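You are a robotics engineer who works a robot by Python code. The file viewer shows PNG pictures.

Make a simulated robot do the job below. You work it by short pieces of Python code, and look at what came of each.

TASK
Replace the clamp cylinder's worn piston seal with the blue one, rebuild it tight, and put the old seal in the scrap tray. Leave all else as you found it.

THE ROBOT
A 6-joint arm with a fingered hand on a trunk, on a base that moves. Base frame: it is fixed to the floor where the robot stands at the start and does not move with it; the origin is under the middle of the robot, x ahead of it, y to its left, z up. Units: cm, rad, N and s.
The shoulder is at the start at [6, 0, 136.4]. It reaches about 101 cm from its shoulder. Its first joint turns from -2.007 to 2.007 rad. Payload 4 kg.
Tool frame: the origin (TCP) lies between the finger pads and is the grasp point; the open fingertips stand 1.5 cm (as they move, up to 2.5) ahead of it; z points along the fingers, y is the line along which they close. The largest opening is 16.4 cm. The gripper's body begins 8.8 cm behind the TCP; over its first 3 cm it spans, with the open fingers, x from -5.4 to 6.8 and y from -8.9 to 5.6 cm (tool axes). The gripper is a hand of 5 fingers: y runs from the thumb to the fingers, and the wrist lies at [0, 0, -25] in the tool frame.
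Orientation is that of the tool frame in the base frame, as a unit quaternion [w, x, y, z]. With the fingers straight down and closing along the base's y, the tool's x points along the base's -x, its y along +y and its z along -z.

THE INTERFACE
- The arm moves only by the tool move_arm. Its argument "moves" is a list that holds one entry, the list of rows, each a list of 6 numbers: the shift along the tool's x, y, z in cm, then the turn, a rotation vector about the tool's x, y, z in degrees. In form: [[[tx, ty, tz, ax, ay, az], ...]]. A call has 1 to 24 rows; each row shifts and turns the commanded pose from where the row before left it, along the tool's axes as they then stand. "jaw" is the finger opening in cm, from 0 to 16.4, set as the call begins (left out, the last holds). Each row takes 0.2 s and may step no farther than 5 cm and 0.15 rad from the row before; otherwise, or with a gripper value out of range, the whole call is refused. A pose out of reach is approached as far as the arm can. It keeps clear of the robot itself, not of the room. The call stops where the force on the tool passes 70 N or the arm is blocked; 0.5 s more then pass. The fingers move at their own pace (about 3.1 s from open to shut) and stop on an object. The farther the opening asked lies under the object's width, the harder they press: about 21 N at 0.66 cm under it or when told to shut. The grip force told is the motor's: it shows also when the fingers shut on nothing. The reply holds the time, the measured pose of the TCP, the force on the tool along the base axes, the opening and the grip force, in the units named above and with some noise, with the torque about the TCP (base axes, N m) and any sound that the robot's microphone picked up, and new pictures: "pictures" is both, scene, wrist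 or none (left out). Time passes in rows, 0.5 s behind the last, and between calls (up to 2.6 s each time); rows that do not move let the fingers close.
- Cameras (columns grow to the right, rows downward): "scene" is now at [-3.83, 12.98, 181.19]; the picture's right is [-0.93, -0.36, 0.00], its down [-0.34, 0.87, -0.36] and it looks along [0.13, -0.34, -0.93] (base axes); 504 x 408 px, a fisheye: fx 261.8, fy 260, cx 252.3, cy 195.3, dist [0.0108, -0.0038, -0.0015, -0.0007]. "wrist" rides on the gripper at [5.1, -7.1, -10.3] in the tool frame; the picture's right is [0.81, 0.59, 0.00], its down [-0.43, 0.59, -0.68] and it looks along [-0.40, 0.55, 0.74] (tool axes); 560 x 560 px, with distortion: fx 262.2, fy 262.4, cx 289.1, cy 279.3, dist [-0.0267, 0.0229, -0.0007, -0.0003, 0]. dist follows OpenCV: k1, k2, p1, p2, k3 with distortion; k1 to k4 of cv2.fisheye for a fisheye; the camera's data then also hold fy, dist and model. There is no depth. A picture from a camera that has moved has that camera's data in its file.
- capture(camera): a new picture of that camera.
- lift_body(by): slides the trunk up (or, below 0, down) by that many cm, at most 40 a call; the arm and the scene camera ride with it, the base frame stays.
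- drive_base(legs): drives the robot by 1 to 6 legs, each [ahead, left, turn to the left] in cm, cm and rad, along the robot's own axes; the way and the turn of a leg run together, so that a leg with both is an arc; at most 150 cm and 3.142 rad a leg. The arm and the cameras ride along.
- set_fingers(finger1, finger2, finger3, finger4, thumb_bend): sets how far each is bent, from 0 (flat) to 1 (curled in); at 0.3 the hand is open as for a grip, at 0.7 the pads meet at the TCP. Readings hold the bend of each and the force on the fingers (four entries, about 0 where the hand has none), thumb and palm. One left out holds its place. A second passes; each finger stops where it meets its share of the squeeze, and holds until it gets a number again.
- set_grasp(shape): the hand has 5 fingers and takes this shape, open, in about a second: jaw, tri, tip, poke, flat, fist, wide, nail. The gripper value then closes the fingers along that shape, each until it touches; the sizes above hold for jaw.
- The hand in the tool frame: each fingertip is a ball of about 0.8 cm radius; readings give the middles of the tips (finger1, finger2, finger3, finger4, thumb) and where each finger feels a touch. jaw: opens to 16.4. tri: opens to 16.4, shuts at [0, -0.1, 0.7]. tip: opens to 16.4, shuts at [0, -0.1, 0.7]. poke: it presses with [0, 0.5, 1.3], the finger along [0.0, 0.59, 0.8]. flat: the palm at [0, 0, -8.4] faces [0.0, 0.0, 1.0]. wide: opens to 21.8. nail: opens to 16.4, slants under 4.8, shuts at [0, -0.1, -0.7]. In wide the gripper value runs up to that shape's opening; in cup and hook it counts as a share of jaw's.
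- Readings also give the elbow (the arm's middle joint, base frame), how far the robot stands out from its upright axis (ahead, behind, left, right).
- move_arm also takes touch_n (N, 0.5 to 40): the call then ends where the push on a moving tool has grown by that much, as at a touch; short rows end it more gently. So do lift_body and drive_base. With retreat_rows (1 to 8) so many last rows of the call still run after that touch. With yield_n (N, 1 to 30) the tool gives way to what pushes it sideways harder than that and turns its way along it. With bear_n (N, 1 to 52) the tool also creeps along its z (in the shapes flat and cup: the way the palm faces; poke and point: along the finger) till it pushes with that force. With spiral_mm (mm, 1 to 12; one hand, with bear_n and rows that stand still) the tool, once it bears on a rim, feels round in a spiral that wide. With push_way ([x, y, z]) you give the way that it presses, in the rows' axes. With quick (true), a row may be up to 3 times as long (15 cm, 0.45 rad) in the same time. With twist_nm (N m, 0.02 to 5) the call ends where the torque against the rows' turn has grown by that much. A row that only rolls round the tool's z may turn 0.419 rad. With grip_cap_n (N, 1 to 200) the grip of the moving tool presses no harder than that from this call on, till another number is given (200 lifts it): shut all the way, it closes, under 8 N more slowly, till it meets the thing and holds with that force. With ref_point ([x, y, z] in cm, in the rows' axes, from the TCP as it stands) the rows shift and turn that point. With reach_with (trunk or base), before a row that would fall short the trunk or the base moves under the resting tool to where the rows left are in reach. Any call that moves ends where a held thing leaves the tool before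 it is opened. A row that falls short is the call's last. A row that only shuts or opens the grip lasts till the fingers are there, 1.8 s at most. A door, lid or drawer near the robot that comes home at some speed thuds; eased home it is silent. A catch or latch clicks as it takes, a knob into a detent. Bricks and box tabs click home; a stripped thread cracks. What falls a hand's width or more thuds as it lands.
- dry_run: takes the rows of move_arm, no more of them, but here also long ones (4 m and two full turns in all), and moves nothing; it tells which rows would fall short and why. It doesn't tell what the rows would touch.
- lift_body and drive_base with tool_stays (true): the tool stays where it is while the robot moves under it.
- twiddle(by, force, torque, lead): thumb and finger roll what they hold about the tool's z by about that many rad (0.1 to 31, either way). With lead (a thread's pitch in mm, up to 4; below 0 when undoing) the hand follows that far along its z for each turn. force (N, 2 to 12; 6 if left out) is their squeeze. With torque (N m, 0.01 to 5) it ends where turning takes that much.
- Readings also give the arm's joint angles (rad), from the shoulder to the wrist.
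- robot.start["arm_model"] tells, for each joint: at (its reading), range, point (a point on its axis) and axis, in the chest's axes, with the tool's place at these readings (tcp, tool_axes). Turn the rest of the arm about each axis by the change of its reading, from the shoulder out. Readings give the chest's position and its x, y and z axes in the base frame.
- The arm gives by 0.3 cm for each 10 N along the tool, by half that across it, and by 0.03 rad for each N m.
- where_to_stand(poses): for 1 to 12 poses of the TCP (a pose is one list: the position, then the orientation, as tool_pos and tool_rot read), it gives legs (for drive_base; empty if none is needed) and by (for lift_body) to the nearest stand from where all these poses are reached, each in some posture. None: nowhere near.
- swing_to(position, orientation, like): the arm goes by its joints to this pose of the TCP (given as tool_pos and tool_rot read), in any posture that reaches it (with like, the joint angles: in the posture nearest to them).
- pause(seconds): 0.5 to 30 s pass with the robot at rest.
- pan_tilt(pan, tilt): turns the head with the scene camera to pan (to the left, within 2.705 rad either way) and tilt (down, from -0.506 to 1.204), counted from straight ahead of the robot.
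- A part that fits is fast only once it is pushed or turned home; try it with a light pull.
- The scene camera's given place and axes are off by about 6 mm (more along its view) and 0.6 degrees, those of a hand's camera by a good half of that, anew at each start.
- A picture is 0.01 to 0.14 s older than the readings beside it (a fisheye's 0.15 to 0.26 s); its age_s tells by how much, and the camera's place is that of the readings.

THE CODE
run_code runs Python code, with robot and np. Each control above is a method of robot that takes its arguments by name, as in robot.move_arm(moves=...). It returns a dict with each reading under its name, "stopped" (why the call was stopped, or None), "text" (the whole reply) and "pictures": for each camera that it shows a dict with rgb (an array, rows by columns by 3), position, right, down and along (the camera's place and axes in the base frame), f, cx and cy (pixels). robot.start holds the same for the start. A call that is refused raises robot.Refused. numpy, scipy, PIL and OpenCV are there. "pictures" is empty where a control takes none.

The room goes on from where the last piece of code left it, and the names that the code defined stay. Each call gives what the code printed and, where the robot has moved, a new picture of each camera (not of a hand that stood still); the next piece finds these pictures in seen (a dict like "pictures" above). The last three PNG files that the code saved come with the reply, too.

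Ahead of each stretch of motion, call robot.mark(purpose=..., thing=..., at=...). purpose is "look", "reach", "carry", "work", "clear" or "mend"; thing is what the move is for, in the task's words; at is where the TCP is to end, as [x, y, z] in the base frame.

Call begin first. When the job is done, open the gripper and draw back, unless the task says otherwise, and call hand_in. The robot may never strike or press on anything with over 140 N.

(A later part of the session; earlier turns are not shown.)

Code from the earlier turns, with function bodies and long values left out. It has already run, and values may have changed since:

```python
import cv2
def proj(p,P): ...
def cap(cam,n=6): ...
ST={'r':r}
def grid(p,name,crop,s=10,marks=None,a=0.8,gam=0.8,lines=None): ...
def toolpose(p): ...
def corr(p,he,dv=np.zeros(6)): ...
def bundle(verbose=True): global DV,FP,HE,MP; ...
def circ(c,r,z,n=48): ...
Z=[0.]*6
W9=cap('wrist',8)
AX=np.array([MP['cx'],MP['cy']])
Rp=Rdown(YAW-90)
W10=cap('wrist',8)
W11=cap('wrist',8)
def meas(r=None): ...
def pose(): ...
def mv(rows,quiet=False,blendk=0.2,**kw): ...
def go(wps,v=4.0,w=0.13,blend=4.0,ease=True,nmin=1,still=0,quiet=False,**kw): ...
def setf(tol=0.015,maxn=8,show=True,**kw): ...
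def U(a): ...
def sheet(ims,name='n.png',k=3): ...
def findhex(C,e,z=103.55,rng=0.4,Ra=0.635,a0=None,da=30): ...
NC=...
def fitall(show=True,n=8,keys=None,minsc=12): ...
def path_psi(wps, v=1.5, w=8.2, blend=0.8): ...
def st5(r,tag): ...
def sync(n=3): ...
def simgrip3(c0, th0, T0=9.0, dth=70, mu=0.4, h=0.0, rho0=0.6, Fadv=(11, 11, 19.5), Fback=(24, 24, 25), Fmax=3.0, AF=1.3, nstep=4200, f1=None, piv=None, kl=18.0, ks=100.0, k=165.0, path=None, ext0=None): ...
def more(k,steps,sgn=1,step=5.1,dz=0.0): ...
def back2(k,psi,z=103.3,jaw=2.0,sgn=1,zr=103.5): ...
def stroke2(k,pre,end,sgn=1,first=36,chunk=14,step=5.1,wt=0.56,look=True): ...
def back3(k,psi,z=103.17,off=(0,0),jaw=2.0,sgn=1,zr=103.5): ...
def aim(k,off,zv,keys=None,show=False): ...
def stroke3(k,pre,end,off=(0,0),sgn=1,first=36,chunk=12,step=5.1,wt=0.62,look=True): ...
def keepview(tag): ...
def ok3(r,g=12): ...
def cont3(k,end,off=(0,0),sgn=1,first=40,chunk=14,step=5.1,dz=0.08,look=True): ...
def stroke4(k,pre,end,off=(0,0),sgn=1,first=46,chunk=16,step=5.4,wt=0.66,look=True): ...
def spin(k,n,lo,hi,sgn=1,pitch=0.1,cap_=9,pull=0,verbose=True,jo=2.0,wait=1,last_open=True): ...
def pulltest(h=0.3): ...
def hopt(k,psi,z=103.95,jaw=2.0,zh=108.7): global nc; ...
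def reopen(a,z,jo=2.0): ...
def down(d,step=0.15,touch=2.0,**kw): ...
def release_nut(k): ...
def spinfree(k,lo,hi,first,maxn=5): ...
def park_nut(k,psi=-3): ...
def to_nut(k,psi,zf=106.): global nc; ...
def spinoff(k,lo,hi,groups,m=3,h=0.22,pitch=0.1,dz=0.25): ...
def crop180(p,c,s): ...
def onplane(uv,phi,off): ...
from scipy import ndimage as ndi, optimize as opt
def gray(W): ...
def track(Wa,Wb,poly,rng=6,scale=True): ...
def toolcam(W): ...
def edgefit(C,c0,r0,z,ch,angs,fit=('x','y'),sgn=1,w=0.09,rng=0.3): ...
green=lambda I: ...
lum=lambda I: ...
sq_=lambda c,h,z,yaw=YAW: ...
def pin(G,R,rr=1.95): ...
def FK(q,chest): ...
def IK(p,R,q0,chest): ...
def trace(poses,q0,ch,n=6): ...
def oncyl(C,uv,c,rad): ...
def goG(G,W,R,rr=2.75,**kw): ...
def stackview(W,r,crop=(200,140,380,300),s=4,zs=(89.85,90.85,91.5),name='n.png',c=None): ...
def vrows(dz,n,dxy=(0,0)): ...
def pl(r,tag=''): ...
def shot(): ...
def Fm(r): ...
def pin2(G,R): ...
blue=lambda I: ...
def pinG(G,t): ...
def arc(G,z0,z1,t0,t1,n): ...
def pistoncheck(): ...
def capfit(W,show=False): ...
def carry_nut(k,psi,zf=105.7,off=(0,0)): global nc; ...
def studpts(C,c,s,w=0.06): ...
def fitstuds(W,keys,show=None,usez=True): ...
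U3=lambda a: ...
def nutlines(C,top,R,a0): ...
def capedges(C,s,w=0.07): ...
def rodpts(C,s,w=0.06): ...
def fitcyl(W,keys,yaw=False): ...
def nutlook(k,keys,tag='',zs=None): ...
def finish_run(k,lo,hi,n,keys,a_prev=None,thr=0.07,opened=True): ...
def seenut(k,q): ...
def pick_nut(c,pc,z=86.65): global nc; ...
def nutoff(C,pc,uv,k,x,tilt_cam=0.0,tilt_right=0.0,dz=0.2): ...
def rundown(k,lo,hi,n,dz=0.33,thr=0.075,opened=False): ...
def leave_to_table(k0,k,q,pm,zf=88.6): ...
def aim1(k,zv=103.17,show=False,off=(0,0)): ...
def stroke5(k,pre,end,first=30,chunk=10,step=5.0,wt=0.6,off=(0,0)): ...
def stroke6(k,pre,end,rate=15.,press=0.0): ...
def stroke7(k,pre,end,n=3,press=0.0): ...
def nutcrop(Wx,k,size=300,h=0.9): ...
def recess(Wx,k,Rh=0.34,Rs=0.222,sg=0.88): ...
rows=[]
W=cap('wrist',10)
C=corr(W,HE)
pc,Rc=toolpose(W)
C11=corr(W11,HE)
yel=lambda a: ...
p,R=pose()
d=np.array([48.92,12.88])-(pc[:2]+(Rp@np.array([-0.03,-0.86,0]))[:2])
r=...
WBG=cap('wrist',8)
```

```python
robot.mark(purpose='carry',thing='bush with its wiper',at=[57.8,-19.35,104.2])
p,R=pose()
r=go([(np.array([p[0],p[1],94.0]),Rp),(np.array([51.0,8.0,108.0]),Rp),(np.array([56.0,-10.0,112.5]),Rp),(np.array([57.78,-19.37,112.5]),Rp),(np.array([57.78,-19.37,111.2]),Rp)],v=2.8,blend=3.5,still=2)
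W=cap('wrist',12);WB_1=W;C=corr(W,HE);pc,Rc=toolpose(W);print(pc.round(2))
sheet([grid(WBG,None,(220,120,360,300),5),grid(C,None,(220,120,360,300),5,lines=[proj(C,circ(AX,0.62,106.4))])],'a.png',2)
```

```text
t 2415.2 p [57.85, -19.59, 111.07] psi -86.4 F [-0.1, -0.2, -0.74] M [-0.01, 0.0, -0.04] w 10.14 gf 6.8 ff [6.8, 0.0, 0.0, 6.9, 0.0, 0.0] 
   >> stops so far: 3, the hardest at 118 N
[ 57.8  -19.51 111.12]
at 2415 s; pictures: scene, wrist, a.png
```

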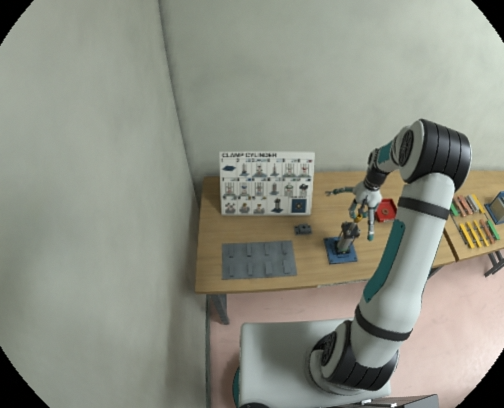

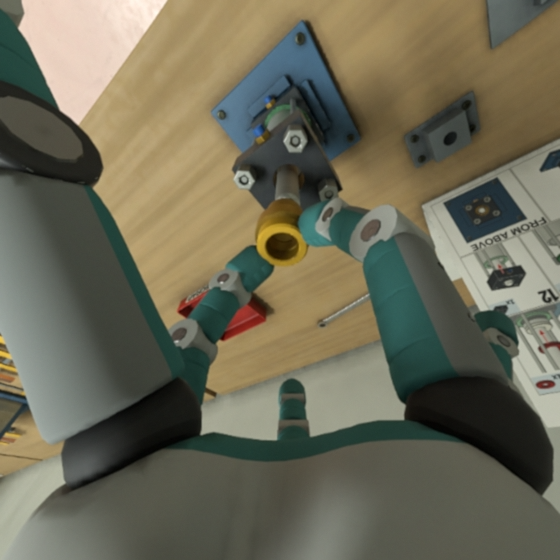

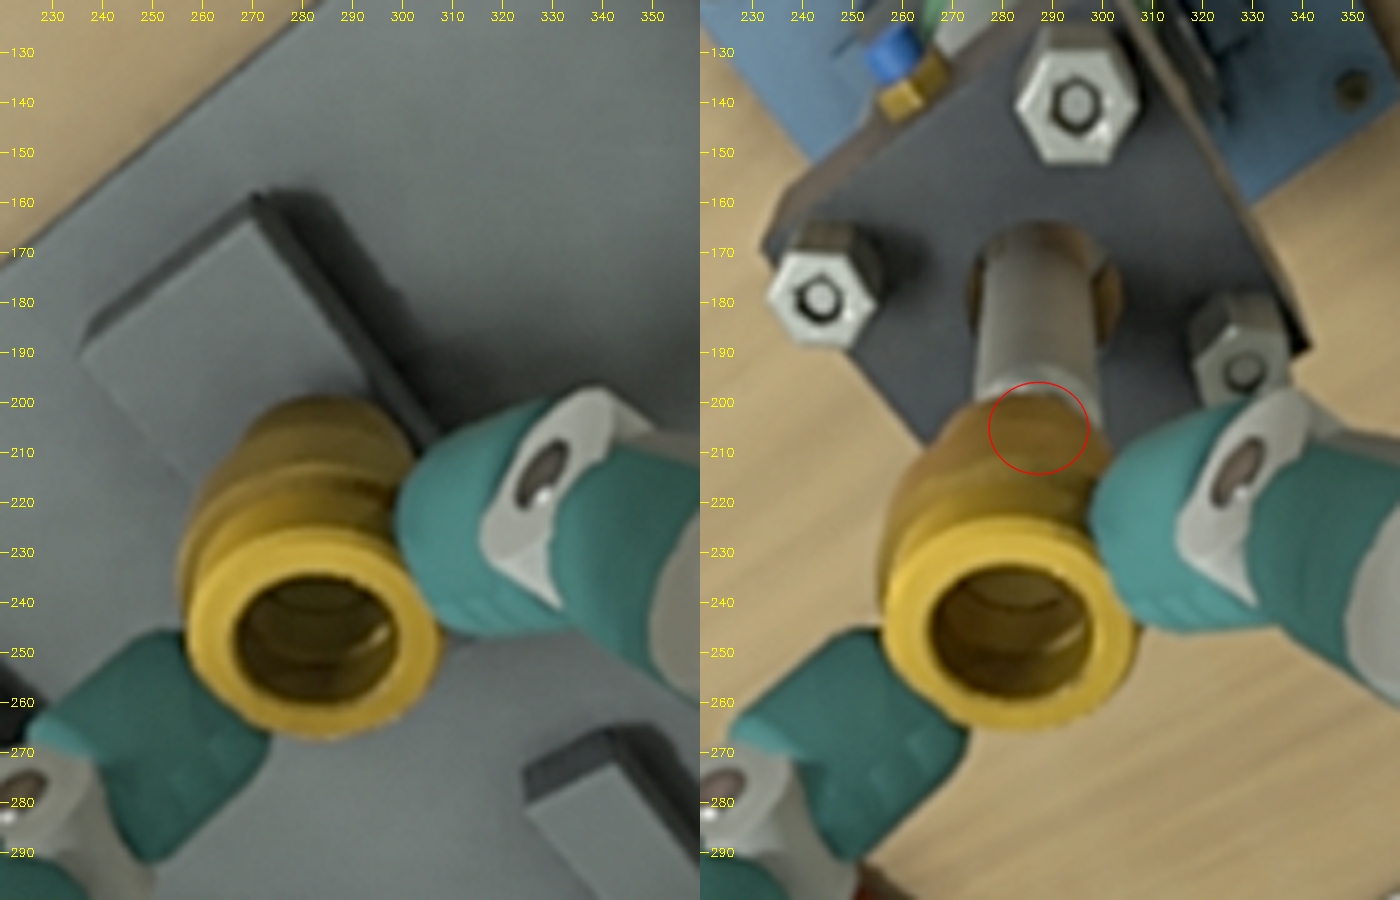

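```python
def bushfit(W,rod=True):
    C=corr(W,HE);pc,Rc=toolpose(W);e=(pc+Rp@np.array([-0.03,-0.86,0]))[:2]
    t,s1=edgefit(C,e,0.85,pc[2]-0.40,lum,np.r_[60:300:5],sgn=1,rng=0.3)
    b,s2=edgefit(C,e,1.07,pc[2]-3.88,yel,np.r_[95:205:4],sgn=-1,rng=0.3,w=0.07)
    print('tcp',pc.round(2),'top',t,(t-pc[:2]).round(2),s1,'bottom',b,(b-pc[:2]).round(2),s2)
    return C,pc,t,b
bushfit(WBG);C,pc,t,b=bushfit(W)
pt,Rc,ang,x=fitall(n=8,keys=['nr','nl','fl'],show=False);print(pt.round(2),ang,x.round(2))
img=cv2.GaussianBlur(lum(C['rgb'].astype(np.float32)),(0,0),0.5)
rc,s=edgefit(C,AX,0.62,106.4,lum,np.r_[120:200:4],sgn=1,w=0.06,rng=0.25);print('rod face',rc,s)
grid(C,'a.png',(255,155,315,235),12,lines=[proj(C,circ(AX+x[:2],0.8,106.22+x[2])),proj(C,circ(AX+x[:2],0.8,102.2+x[2])),proj(C,circ(b,1.07,pc[2]-3.88))]);
```

```text
tcp [49.73 12.94 90.13] top [48.907 12.802] [-0.83 -0.14] 0.94 bottom [48.983 12.787] [-0.75 -0.15] 0.48
tcp [ 57.8  -19.51 111.12] top [ 56.856 -19.638] [-0.95 -0.13] 0.96 bottom [ 57.006 -19.672] [-0.8  -0.17] 0.66
[ 57.78 -19.42 111.33] {'nr': 54, 'nl': 0, 'fl': 42} [ 0.02 -0.09 -0.21]
rod face [ 56.932 -19.662] 0.72
at 2415 s; pictures: a.png
```

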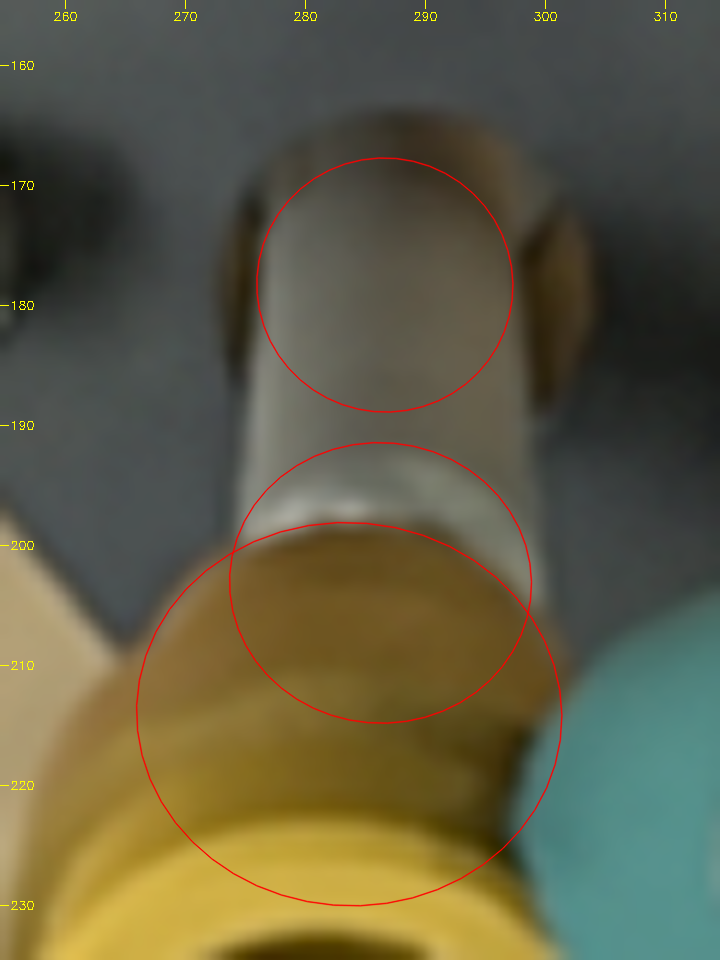

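```python
r=mv(vrows(-0.4,2,(0.09,0.2))+vrows(-1.6,10),touch_n=1.8,blendk=0,quiet=True);pl(r,'down')
W=cap('wrist',10);C,pc,t,b=bushfit(W)
grid(C,'a.png',(220,120,360,300),5);
```

```text
down t 2418.0 z 109.17 F [-0.4, 0.0, -0.4] ff 6.7 6.8 tips [[57.13, -17.38, 108.26], [57.35, -20.92, 108.31]] touch [[57.07, -18.04, 108.3], [57.24, -20.45, 108.36]] 
tcp [ 57.88 -19.15 109.04] top [ 56.923 -19.285] [-0.95 -0.13] 0.96 bottom [ 57.086 -19.323] [-0.79 -0.17] 0.47
at 2418 s; pictures: scene, wrist, a.png
```

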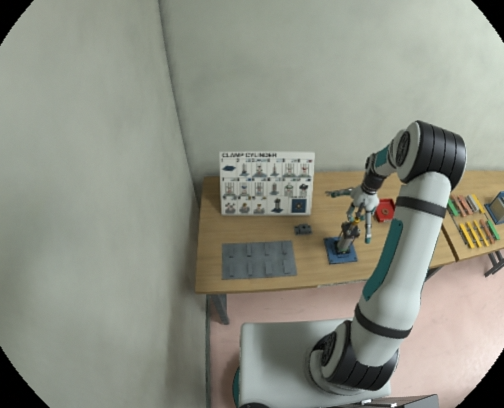

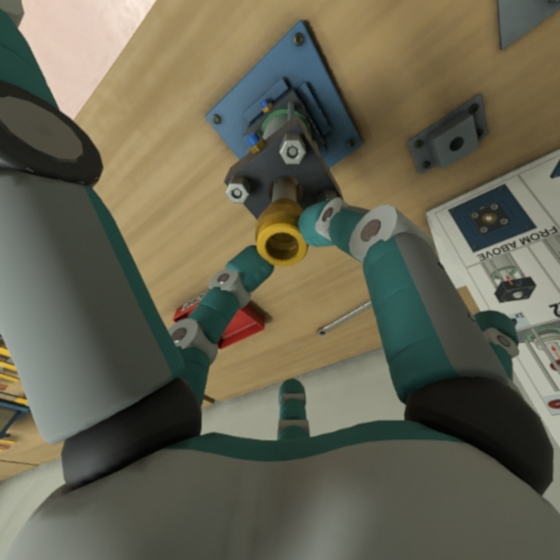

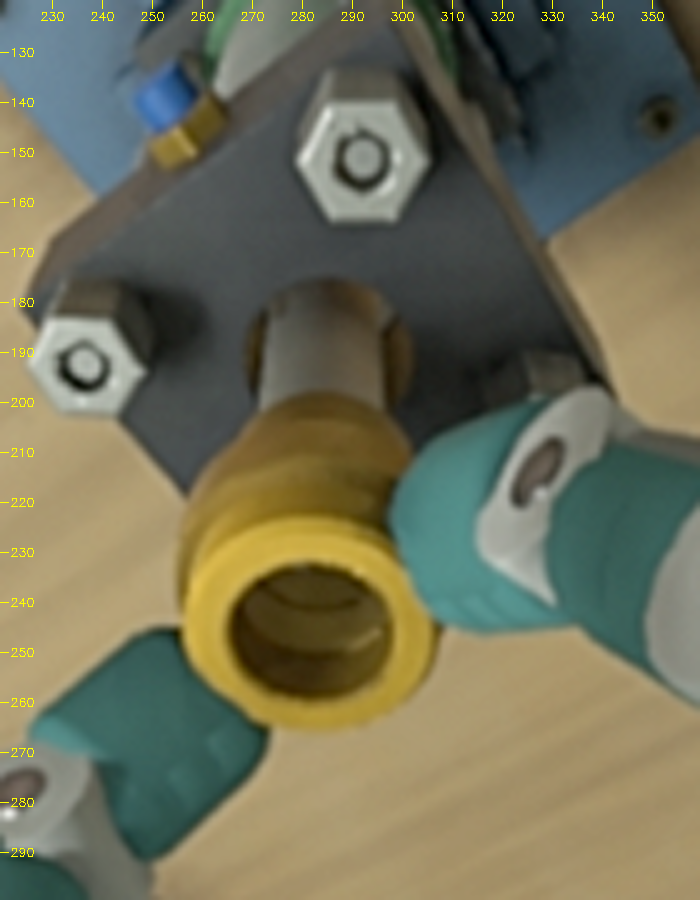

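```python
r=mv(vrows(-2.6,6)+vrows(-2.4,13),touch_n=2.5,blendk=0,quiet=True);pl(r,'down')
W=cap('wrist',10);C,pc,t,b=bushfit(W)
grid(C,'a.png',(220,150,360,330),5);
```

```text
down t 2420.9 z 105.86 F [0.2, -0.6, 0.2] ff 6.6 6.8 tips [[57.18, -17.62, 105.12], [57.31, -21.07, 105.0]] touch [[57.07, -18.18, 104.9], [57.11, -20.63, 105.05]] stopped in row 12: the force on the tool changed by as much 
tcp [ 57.75 -19.29 105.78] top [ 56.729 -19.447] [-1.02 -0.16] 0.35 bottom [ 56.942 -19.485] [-0.8 -0.2] 0.39
at 2421 s; pictures: scene, wrist, a.png
```

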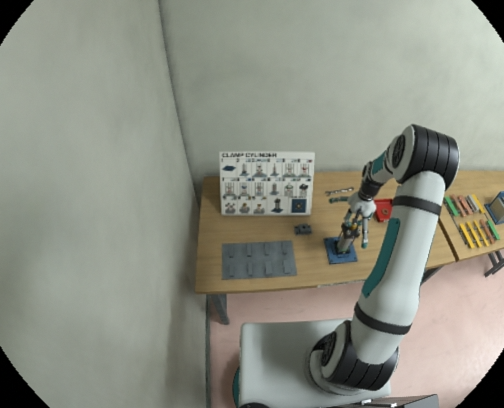

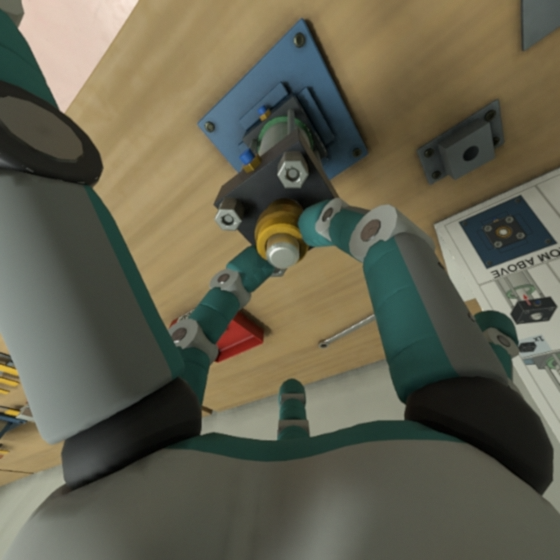

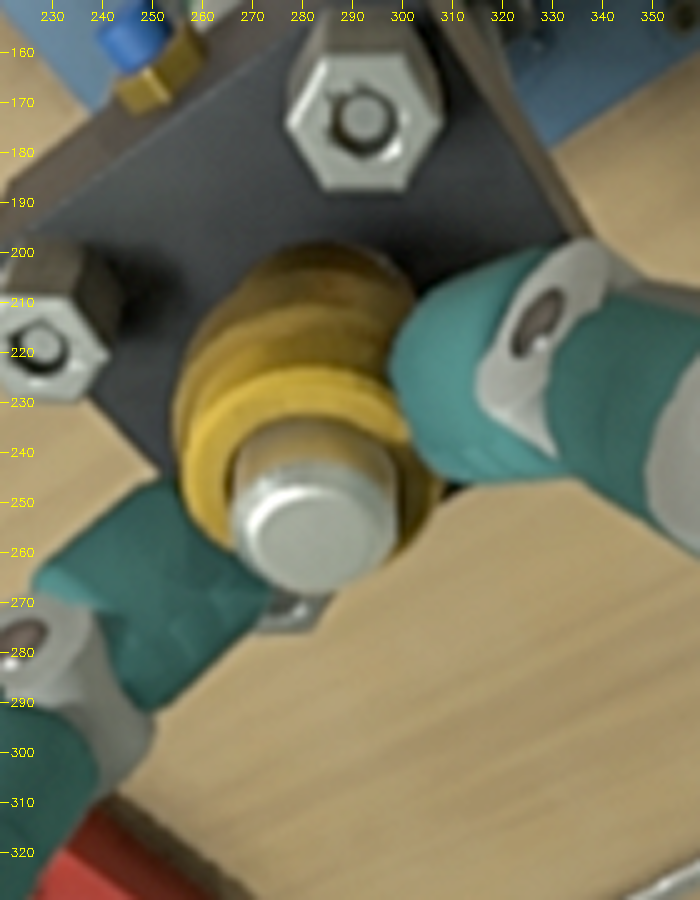

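```python
pt,Rc,ang,x=fitall(n=8,keys=['nr','nl'],show=False);print(pt.round(2),ang,x.round(2))
for kk in('nr','nl'):
    sc,cc,aa=findhex(C,NC[kk],103.55,rng=0.4,Ra=0.65);print(kk,(cc-NC[kk]).round(2))
ax=np.mean([NC[k] for k in NC],0)+x[:2];print(ax)
grid(C,'a.png',(250,185,320,240),16,gam=0.55,lines=[proj(C,circ(ax,1.1,102.2+x[2]))]);
grid(C,'b.png',(250,185,320,240),16,gam=0.55);
```

```text
[ 57.8  -19.15 106.1 ] {'nr': 52, 'nl': 0} [-0.05 -0.14 -0.32]
nr [-0.18  0.02]
nl [-0.14 -0.08]
[ 56.93209348 -19.51601862]
at 2421 s; pictures: a.png, b.png
```

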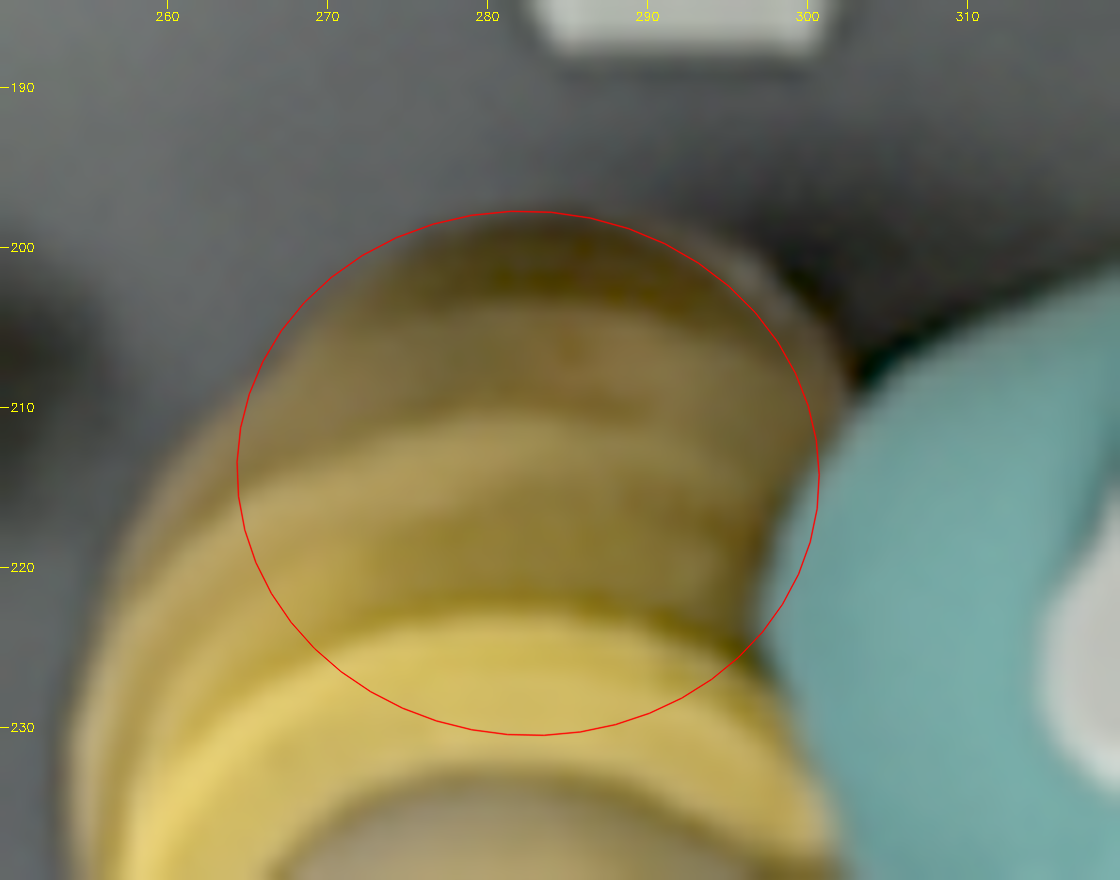

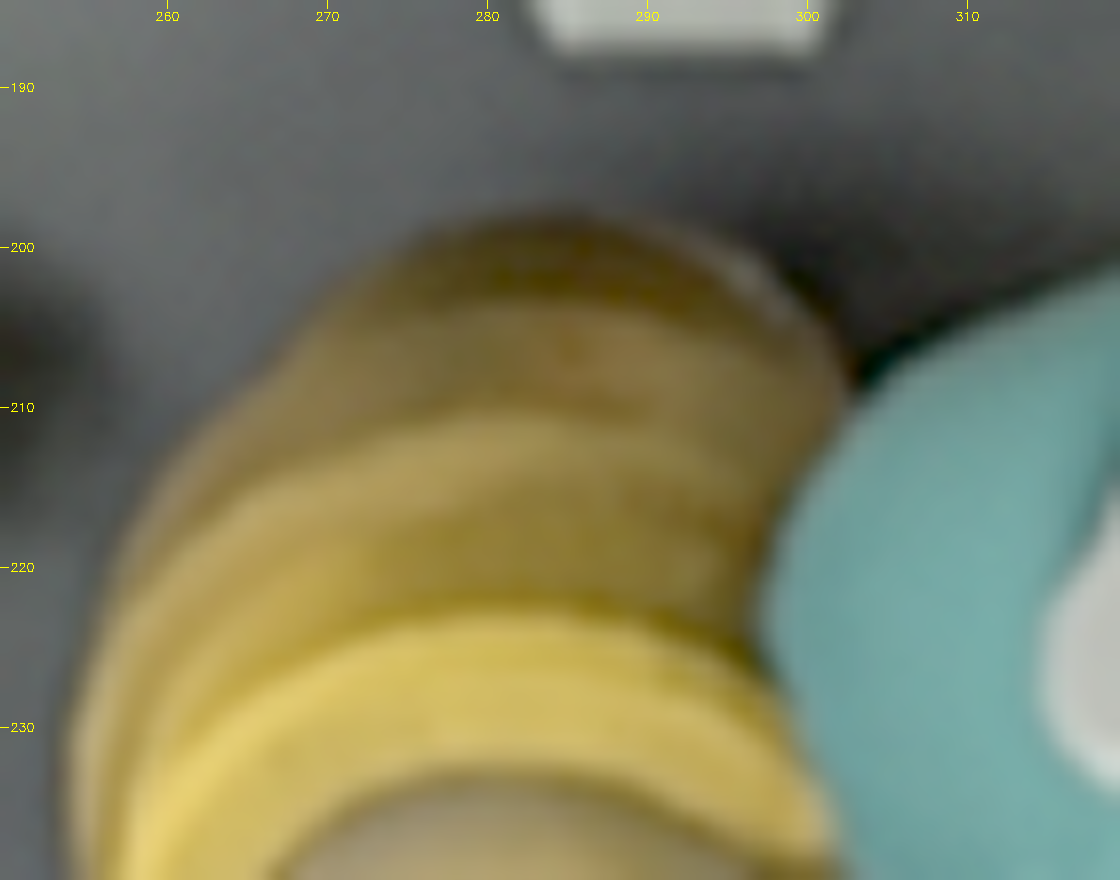

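```python
r=mv(vrows(0.06,2,(0.065,0.10))+vrows(-1.0,7,(0.02,0.03)),touch_n=3.0,blendk=0,quiet=True);pl(r,'down')
W=cap('wrist',10);C,pc,t,b=bushfit(W)
grid(C,'a.png',(235,165,335,285),8,gam=0.6);
```

```text
down t 2423.2 z 105.0 F [0.5, -0.6, -0.6] ff 6.4 6.8 tips [[57.26, -17.46, 104.26], [57.39, -20.91, 104.14]] touch [[57.08, -18.03, 104.15], [57.24, -20.44, 104.13]] 
tcp [ 57.85 -19.17 104.94] top [ 56.841 -19.362] [-1.01 -0.19] 0.44 bottom [ 57.247 -19.586] [-0.61 -0.42] 0.44
at 2423 s; pictures: scene, wrist, a.png
```

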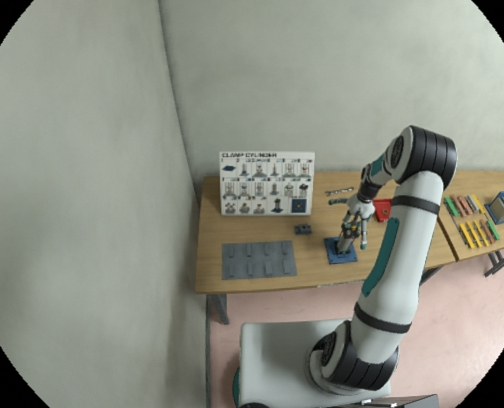

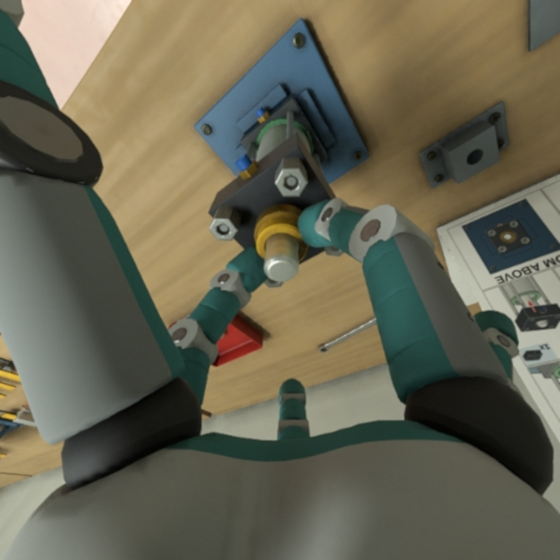

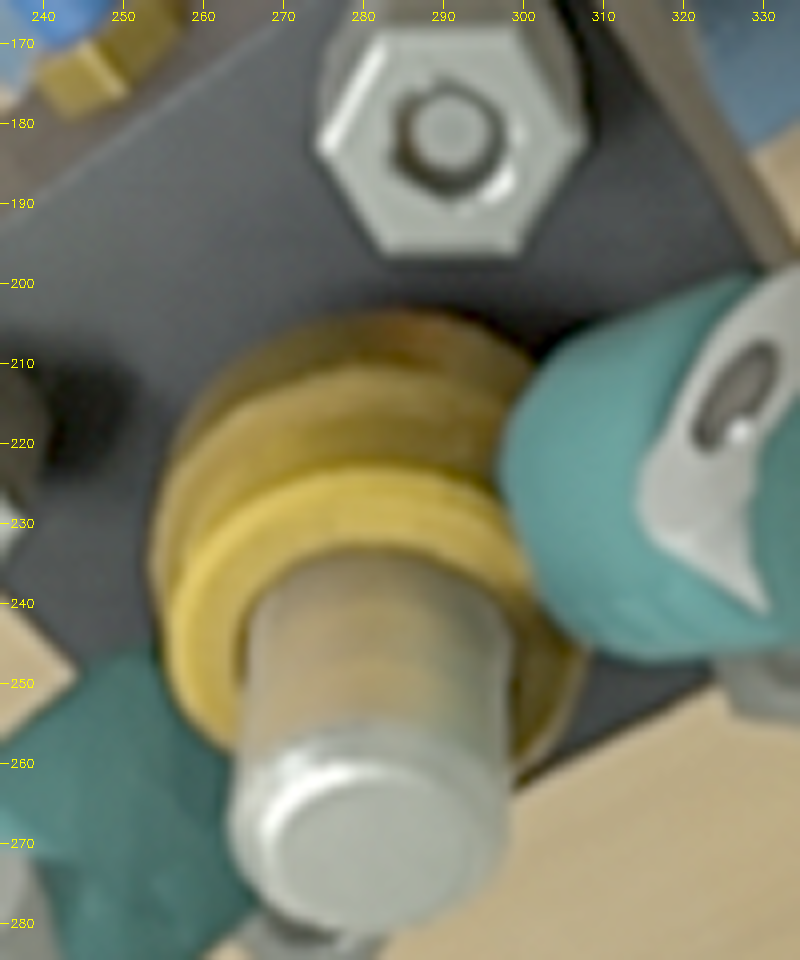

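```python
robot.mark(purpose='work',thing='bush with its wiper, press home',at=[57.85,-19.25,104.1])
r=mv(vrows(-1.3,12,(0,-0.04)),touch_n=7.0,blendk=0,quiet=True);pl(r,'press');print(r['text'][-500:])
W=cap('wrist',10);C=corr(W,HE);print(toolpose(W)[0].round(2))
grid(C,'a.png',(235,175,335,295),8,gam=0.6);
```

```text
press t 2425.9 z 104.35 F [0.4, 0.3, 1.6] ff 7.0 7.3 tips [[57.32, -17.61, 103.61], [57.41, -21.1, 103.58]] touch [[57.06, -18.08, 103.23], [57.31, -20.76, 103.09]] stopped in row 11: the force on the tool changed by as much 
urn about the tool's z of: [3.316, -2.443]
trunk travel left (down, up): [-89.2, 9.8]
robot x, y, heading: [0.49, -0.26, -0.003]
stands out: [69.3, 30.8, 30.8, 30.8]
chest position: [0.24, 0.03, 136.28]
chest axes: [[1.0, 0.0, -0.0017], [0.0, 1.0, -0.0001], [0.0017, 0.0001, 1.0]]
head pan, tilt: [-0.002, 0.848]
stops so far: 3, the hardest at 118 N
stopped in row 11: the force on the tool changed by as much as was asked; the commanded pose now lies on the row's line, as far along as the tool got
[ 57.95 -19.17 104.23]
at 2426 s; pictures: scene, wrist, a.png
```

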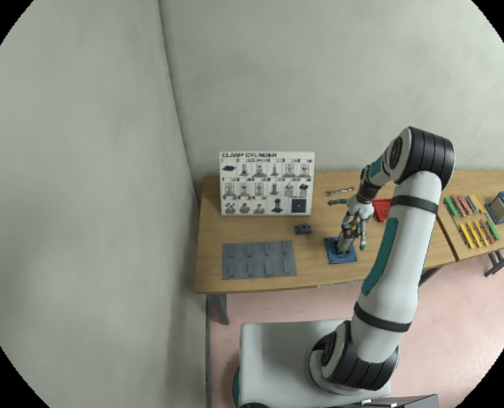

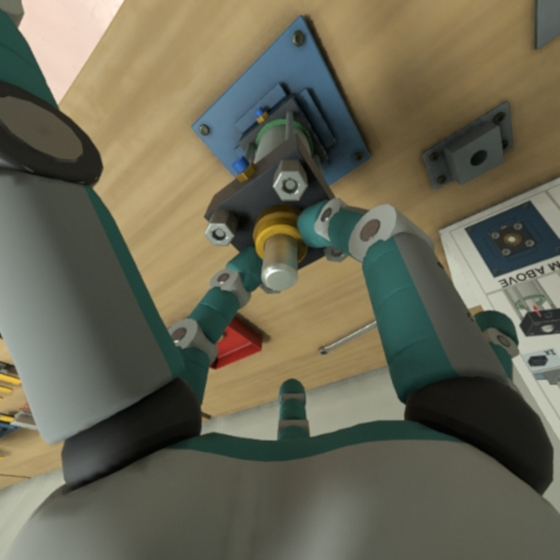

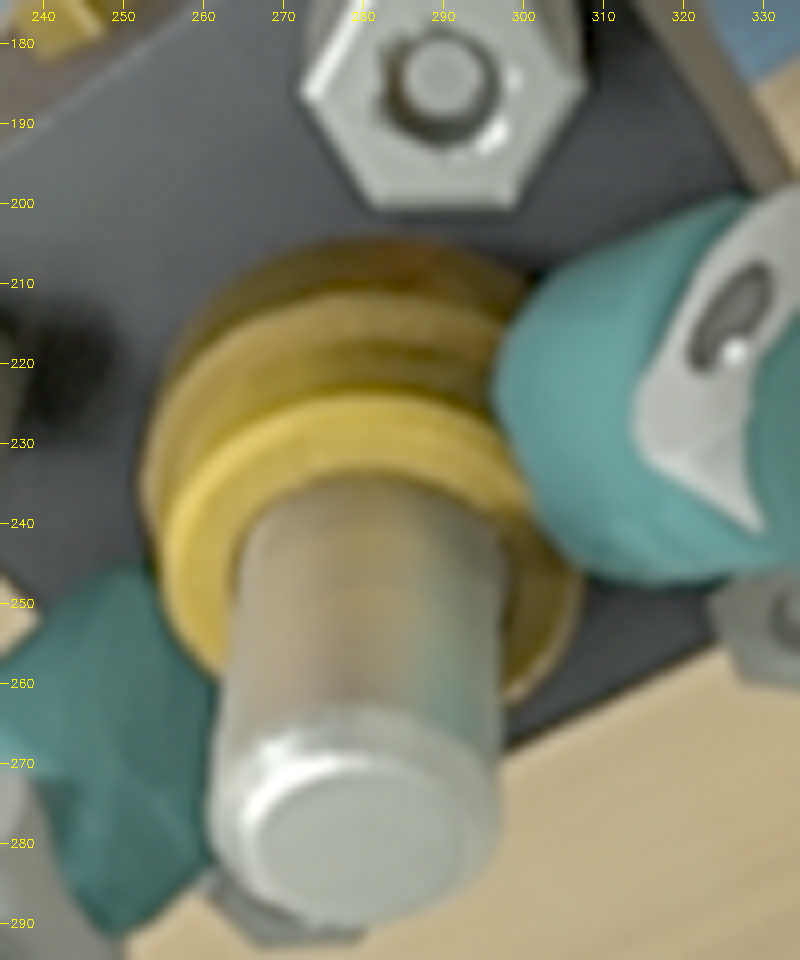

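```python
r=mv(vrows(-0.9,9),touch_n=14.0,blendk=0,quiet=True);pl(r,'press')
W=cap('wrist',10);C=corr(W,HE);print(toolpose(W)[0].round(2))
grid(C,'a.png',(235,175,335,295),8,gam=0.6);
```

```text
press t 2427.3 z 104.23 F [-1.1, -0.2, 1.0] ff 6.7 7.5 tips [[57.34, -17.43, 103.43], [57.62, -20.99, 103.44]] touch [[57.09, -17.77, 102.83], [57.29, -20.62, 102.72]] stopped in row 5: the held thing left the tool; the commande
[ 57.94 -19.14 104.12]
at 2427 s; pictures: scene, wrist, a.png
```

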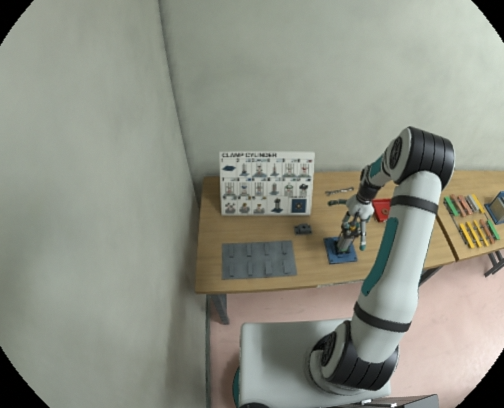

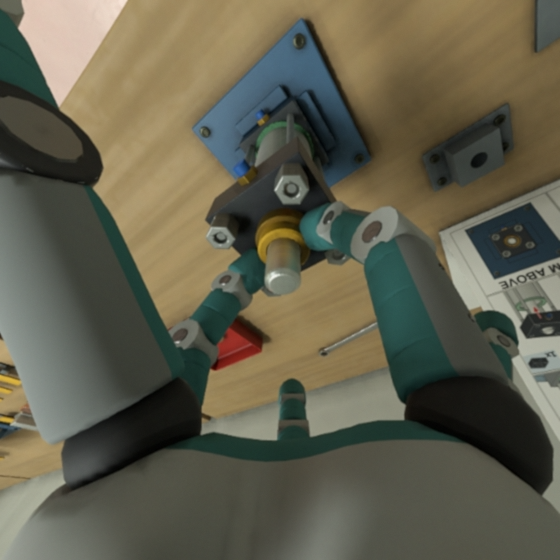

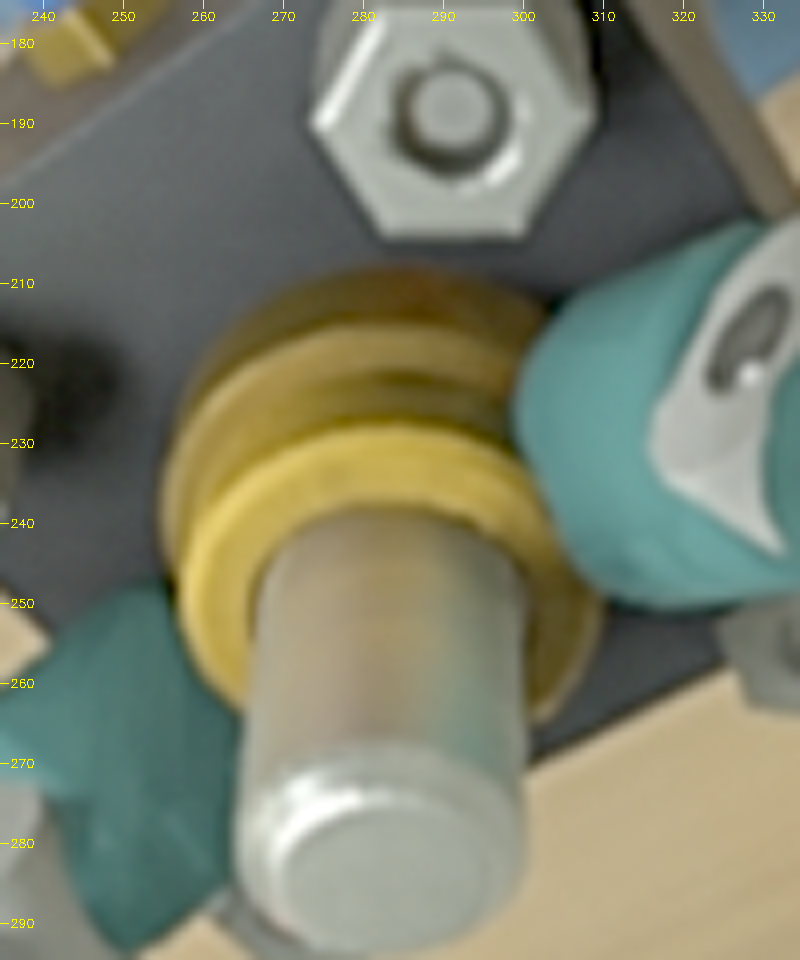

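```python
def bushz(Wx,keys,angs=None):
    C=corr(Wx,HE);A_=[];b=[]
    for k in keys:
        sc,c,a=findhex(C,NC[k],103.55,rng=0.5,Ra=0.65);b.append(c-NC[k])
    ax=np.mean([NC[k] for k in NC],0)+np.mean(b,0)
    az=np.degrees(np.arctan2(*(C['position'][:2]-ax)[::-1]));angs=az+np.r_[-55:40:3]
    img=cv2.GaussianBlur(C['rgb'].astype(np.float32).mean(2),(0,0),0.5);zs=np.arange(101.8,104.6,0.02);out={}
    for r0 in(1.27,1.5):
        pr=[]
        for z in zs:
            uv=proj(C,np.stack([ax[0]+r0*np.cos(np.radians(angs)),ax[1]+r0*np.sin(np.radians(angs)),np.full(len(angs),z)],1));pr.append(ndi.map_coordinates(img,[uv[:,1],uv[:,0]],order=1).mean())
        g=np.gradient(ndi.gaussian_filter1d(np.array(pr),1.5));pk=[i for i in range(1,len(g)-1) if abs(g[i])>0.5 and abs(g[i])>=abs(g[i-1]) and abs(g[i])>abs(g[i+1])]
        out[r0]=[(round(zs[i],2),round(g[i],1)) for i in pk]
    print('ax',ax.round(2),'az',round(az),'v',round(np.linalg.norm(C['position'][:2]-ax)/(C['position'][2]-103),2));[print('  ',k,[(float(a),float(b_)) for a,b_ in v]) for k,v in out.items()]
bushz(W9,['nr','nl','fl']);bushz(W,['nr','nl'])
```

```text
ax [ 56.96 -19.37] az 148 v 0.47
   1.27 [(102.4, 1.5), (103.12, -0.6000000238418579), (103.82, 2.5)]
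   1.5 [(103.04, 1.7999999523162842), (103.68, -0.699999988079071), (104.42, 2.200000047683716)]
ax [ 57.02 -19.4 ] az 144 v 0.68
   1.27 [(102.72, 1.899999976158142), (103.16, -1.100000023841858), (103.92, 2.5999999046325684), (104.52, -2.0)]
   1.5 [(101.86, -1.0), (103.16, 1.600000023841858), (103.58, -0.8999999761581421), (104.2, 2.0)]
at 2427 s; pictures: none, as the robot has not moved
```

```python
def scan(o,nm,dep=0):
    if isinstance(o,dict) and 'time_s' in o and 'text' in o: yield nm,o
    elif dep<2 and isinstance(o,(list,tuple)) and len(o)<5000:
        for i,v in enumerate(o): yield from scan(v,nm+'[%d]'%i,dep+1)
    elif dep<2 and isinstance(o,dict):
        for k_,v in list(o.items()): yield from scan(v,nm+'.'+str(k_),dep+1)
for nm,o in list(globals().items()):
    if nm.startswith('__'): continue
    for n2,q in scan(o,nm):
        ex=[l for l in q['text'].split('\n') if 'heard' in l.lower() or 'sound' in l.lower()]
        if q['time_s']<196 or ex: print(n2,q['time_s'],q['tool_pos'],q['force'],ex)
print(ST['r']['text'])
```

```text
time_s: 2427.3
tool_pos: [57.9, -19.11, 104.23]
tool_rot: [0.0, 0.684, 0.729, -0.001]
force: [-1.1, -0.2, 1.0]
moment: [-0.02, 0.05, 0.02]
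grip_width: 10.28
grasp_force: 7.5
shape: fingers
bend: [0.65, 0.02, 0.0, 0.64, 0.0]
finger forces: [6.7, 0.0, 0.0, 7.5, 0.1, 0.0]
fingertips: [[1.71, -0.45, 0.8], [6.88, 9.56, -1.09], [-6.89, 9.5, -1.0], [-1.86, -0.4, 0.79], [0.01, -11.89, -1.24]]
touch: [[1.39, -0.72, 1.4], -, -, [-1.47, -0.7, 1.51], -]
joint angles: [0.353, 0.773, 0.0, 1.714, -0.002, 0.656, -0.417]
elbow: [31.58, -9.48, 159.22]
joints allow a turn about the tool's z of: [3.316, -2.618]
trunk travel left (down, up): [-89.2, 9.8]
robot x, y, heading: [0.49, -0.26, -0.003]
stands out: [69.2, 30.8, 30.8, 30.8]
chest position: [0.21, 0.02, 136.28]
chest axes: [[1.0, -0.0001, -0.0015], [0.0001, 1.0, 0.0], [0.0015, 0.0, 1.0]]
head pan, tilt: [-0.002, 0.848]
stops so far: 3, the hardest at 118 N
stopped in row 5: the held thing left the tool; the commanded pose is now the measured one
at 2427 s; pictures: none, as the robot has not moved
```

```python
r=mv(vrows(-0.6,6,(-0.08,-0.1))+[Z]*2,touch_n=20.0,blendk=0,quiet=True);pl(r,'press');print(r['force'])
W=cap('wrist',10);C=corr(W,HE);print(toolpose(W)[0].round(2));bushz(W,['nr','nl'])
grid(C,'a.png',(235,175,335,295),8,gam=0.6);
```

```text
press t 2429.1 z 104.19 F [-0.21, 1.93, 11.49] ff 12.3 10.0 tips [[57.26, -17.59, 103.42], [57.4, -20.92, 103.43]] touch [[57.04, -17.75, 102.69], [57.06, -20.69, 102.8]] 
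[0.2, 1.4, 10.6]
[ 58.   -19.2  104.02]
ax [ 56.94 -19.41] az 144 v 0.67
   1.27 [(102.54, 2.0), (103.04, -1.100000023841858), (103.78, 3.299999952316284), (104.2, -0.8999999761581421), (104.5, -2.4000000953674316)]
   1.5 [(101.86, -0.699999988079071), (103.0, 1.7999999523162842), (103.46, -1.0), (104.14, 2.299999952316284)]
at 2429 s; pictures: scene, wrist, a.png
```

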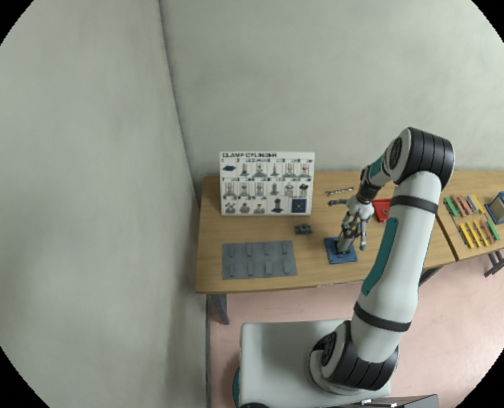

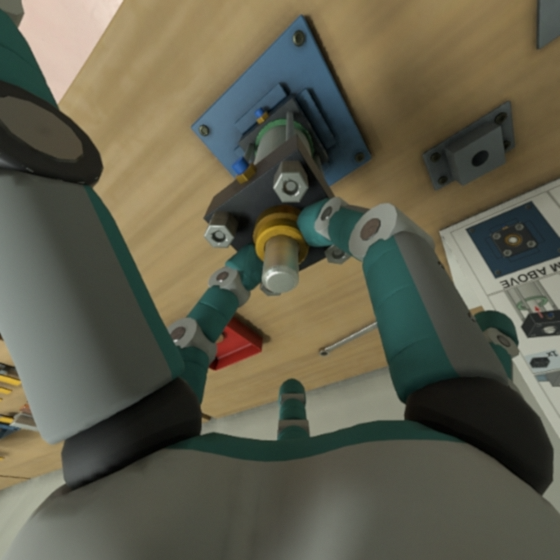

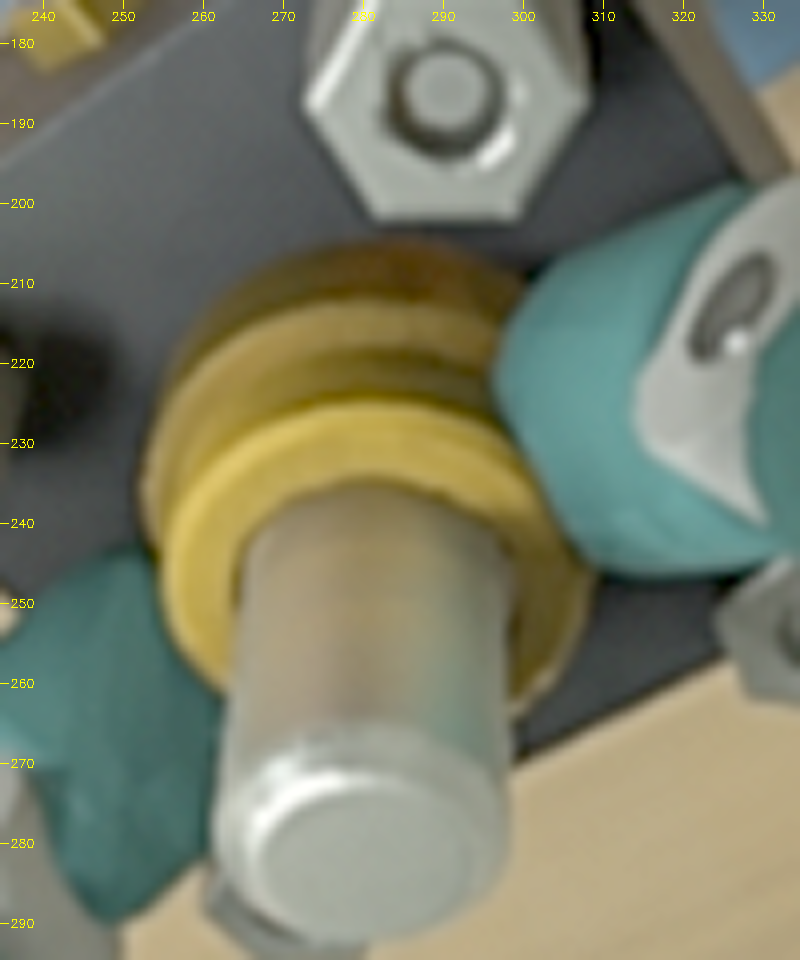

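```python
r=mv(vrows(-0.33,3)+[Z]*2,touch_n=10.0,blendk=0,quiet=True);pl(r,'press')
robot.mark(purpose='clear',thing='bush with its wiper',at=[57.72,-19.5,109.0])
p,R=pose();pm,_=meas()
r=mv(vrows(max(104.3-p[2],0.05),2),blendk=0,quiet=True);pl(r,'ease')
r=setf(finger1=0.55,finger4=0.55,maxn=3,tol=0.03)
r=go([(np.array([57.8,-19.3,107.0]),Rp),(np.array([57.75,-19.5,109.05]),Rp)],v=1.4,blend=0.8,still=1)
W=cap('wrist',20);WF=W;print(toolpose(W)[0].round(2),toolpose(W9)[0].round(2))
bushz(W9,['nr','nl']);bushz(W,['nr','nl'])
sheet([grid(W9,None,(215,90,355,260),5),grid(W,None,(215,90,355,260),5)],'a.png',2)
```

```text
press t 2430.5 z 103.87 F [-1.31, 3.04, 17.85] ff 0.0 0.0 tips [[57.58, -18.14, 103.23], [57.59, -20.97, 103.27]] touch [None, None] stopped in row 5: the held thing left the tool; the commande
   >> heard: pop
ease t 2431.4 z 104.21 F [2.5, 0.2, -1.0] ff 5.8 6.0 tips [[57.39, -17.82, 103.38], [57.58, -20.66, 103.45]] touch [[57.08, -17.95, 103.15], [57.28, -20.58, 103.12]] 
1 t2432.7 p[57.89, -19.28, 104.25] psi-86 F[0.71, 0.03, -0.18] Mz0.02 gf0.1 ff[0.0, 0.0, 0.0, 0.0, 0.0] bend[0.57, 0.02, 0.0, 0.57, 0.0] tips[[3.29, -1.14, 0.59], [6.88, 9.56, -1.09], [-6.89, 9.5, -1.0], [-3.41, -0.98, 0.55], [0.01, -11.89, -1.24]] 
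t 2434.1 p [57.53, -19.14, 108.83] psi -86.3 F [0.4, 0.5, -0.4] M [-0.02, -0.02, -0.04] w 9.93 gf 0.1 ff [0.0, 0.0, 0.0, 0.1, 0.0, 0.1] 
   >> stops so far: 3, the hardest at 118 N
[ 57.52 -19.37 108.76] [ 57.72 -19.48 108.97]
ax [ 56.94 -19.37] az 147 v 0.47
   1.27 [(102.44, 1.5), (103.14, -0.6000000238418579), (103.84, 2.5)]
   1.5 [(103.08, 1.7999999523162842), (103.7, -0.6000000238418579), (104.44, 2.200000047683716)]
ax [ 56.9  -19.47] az 147 v 0.49
   1.27 [(102.36, 1.899999976158142), (103.16, -0.800000011920929), (103.86, 2.5999999046325684)]
   1.5 [(102.96, 2.0), (103.7, -0.800000011920929), (104.42, 2.299999952316284)]
at 2434 s; pictures: scene, wrist, a.png
```

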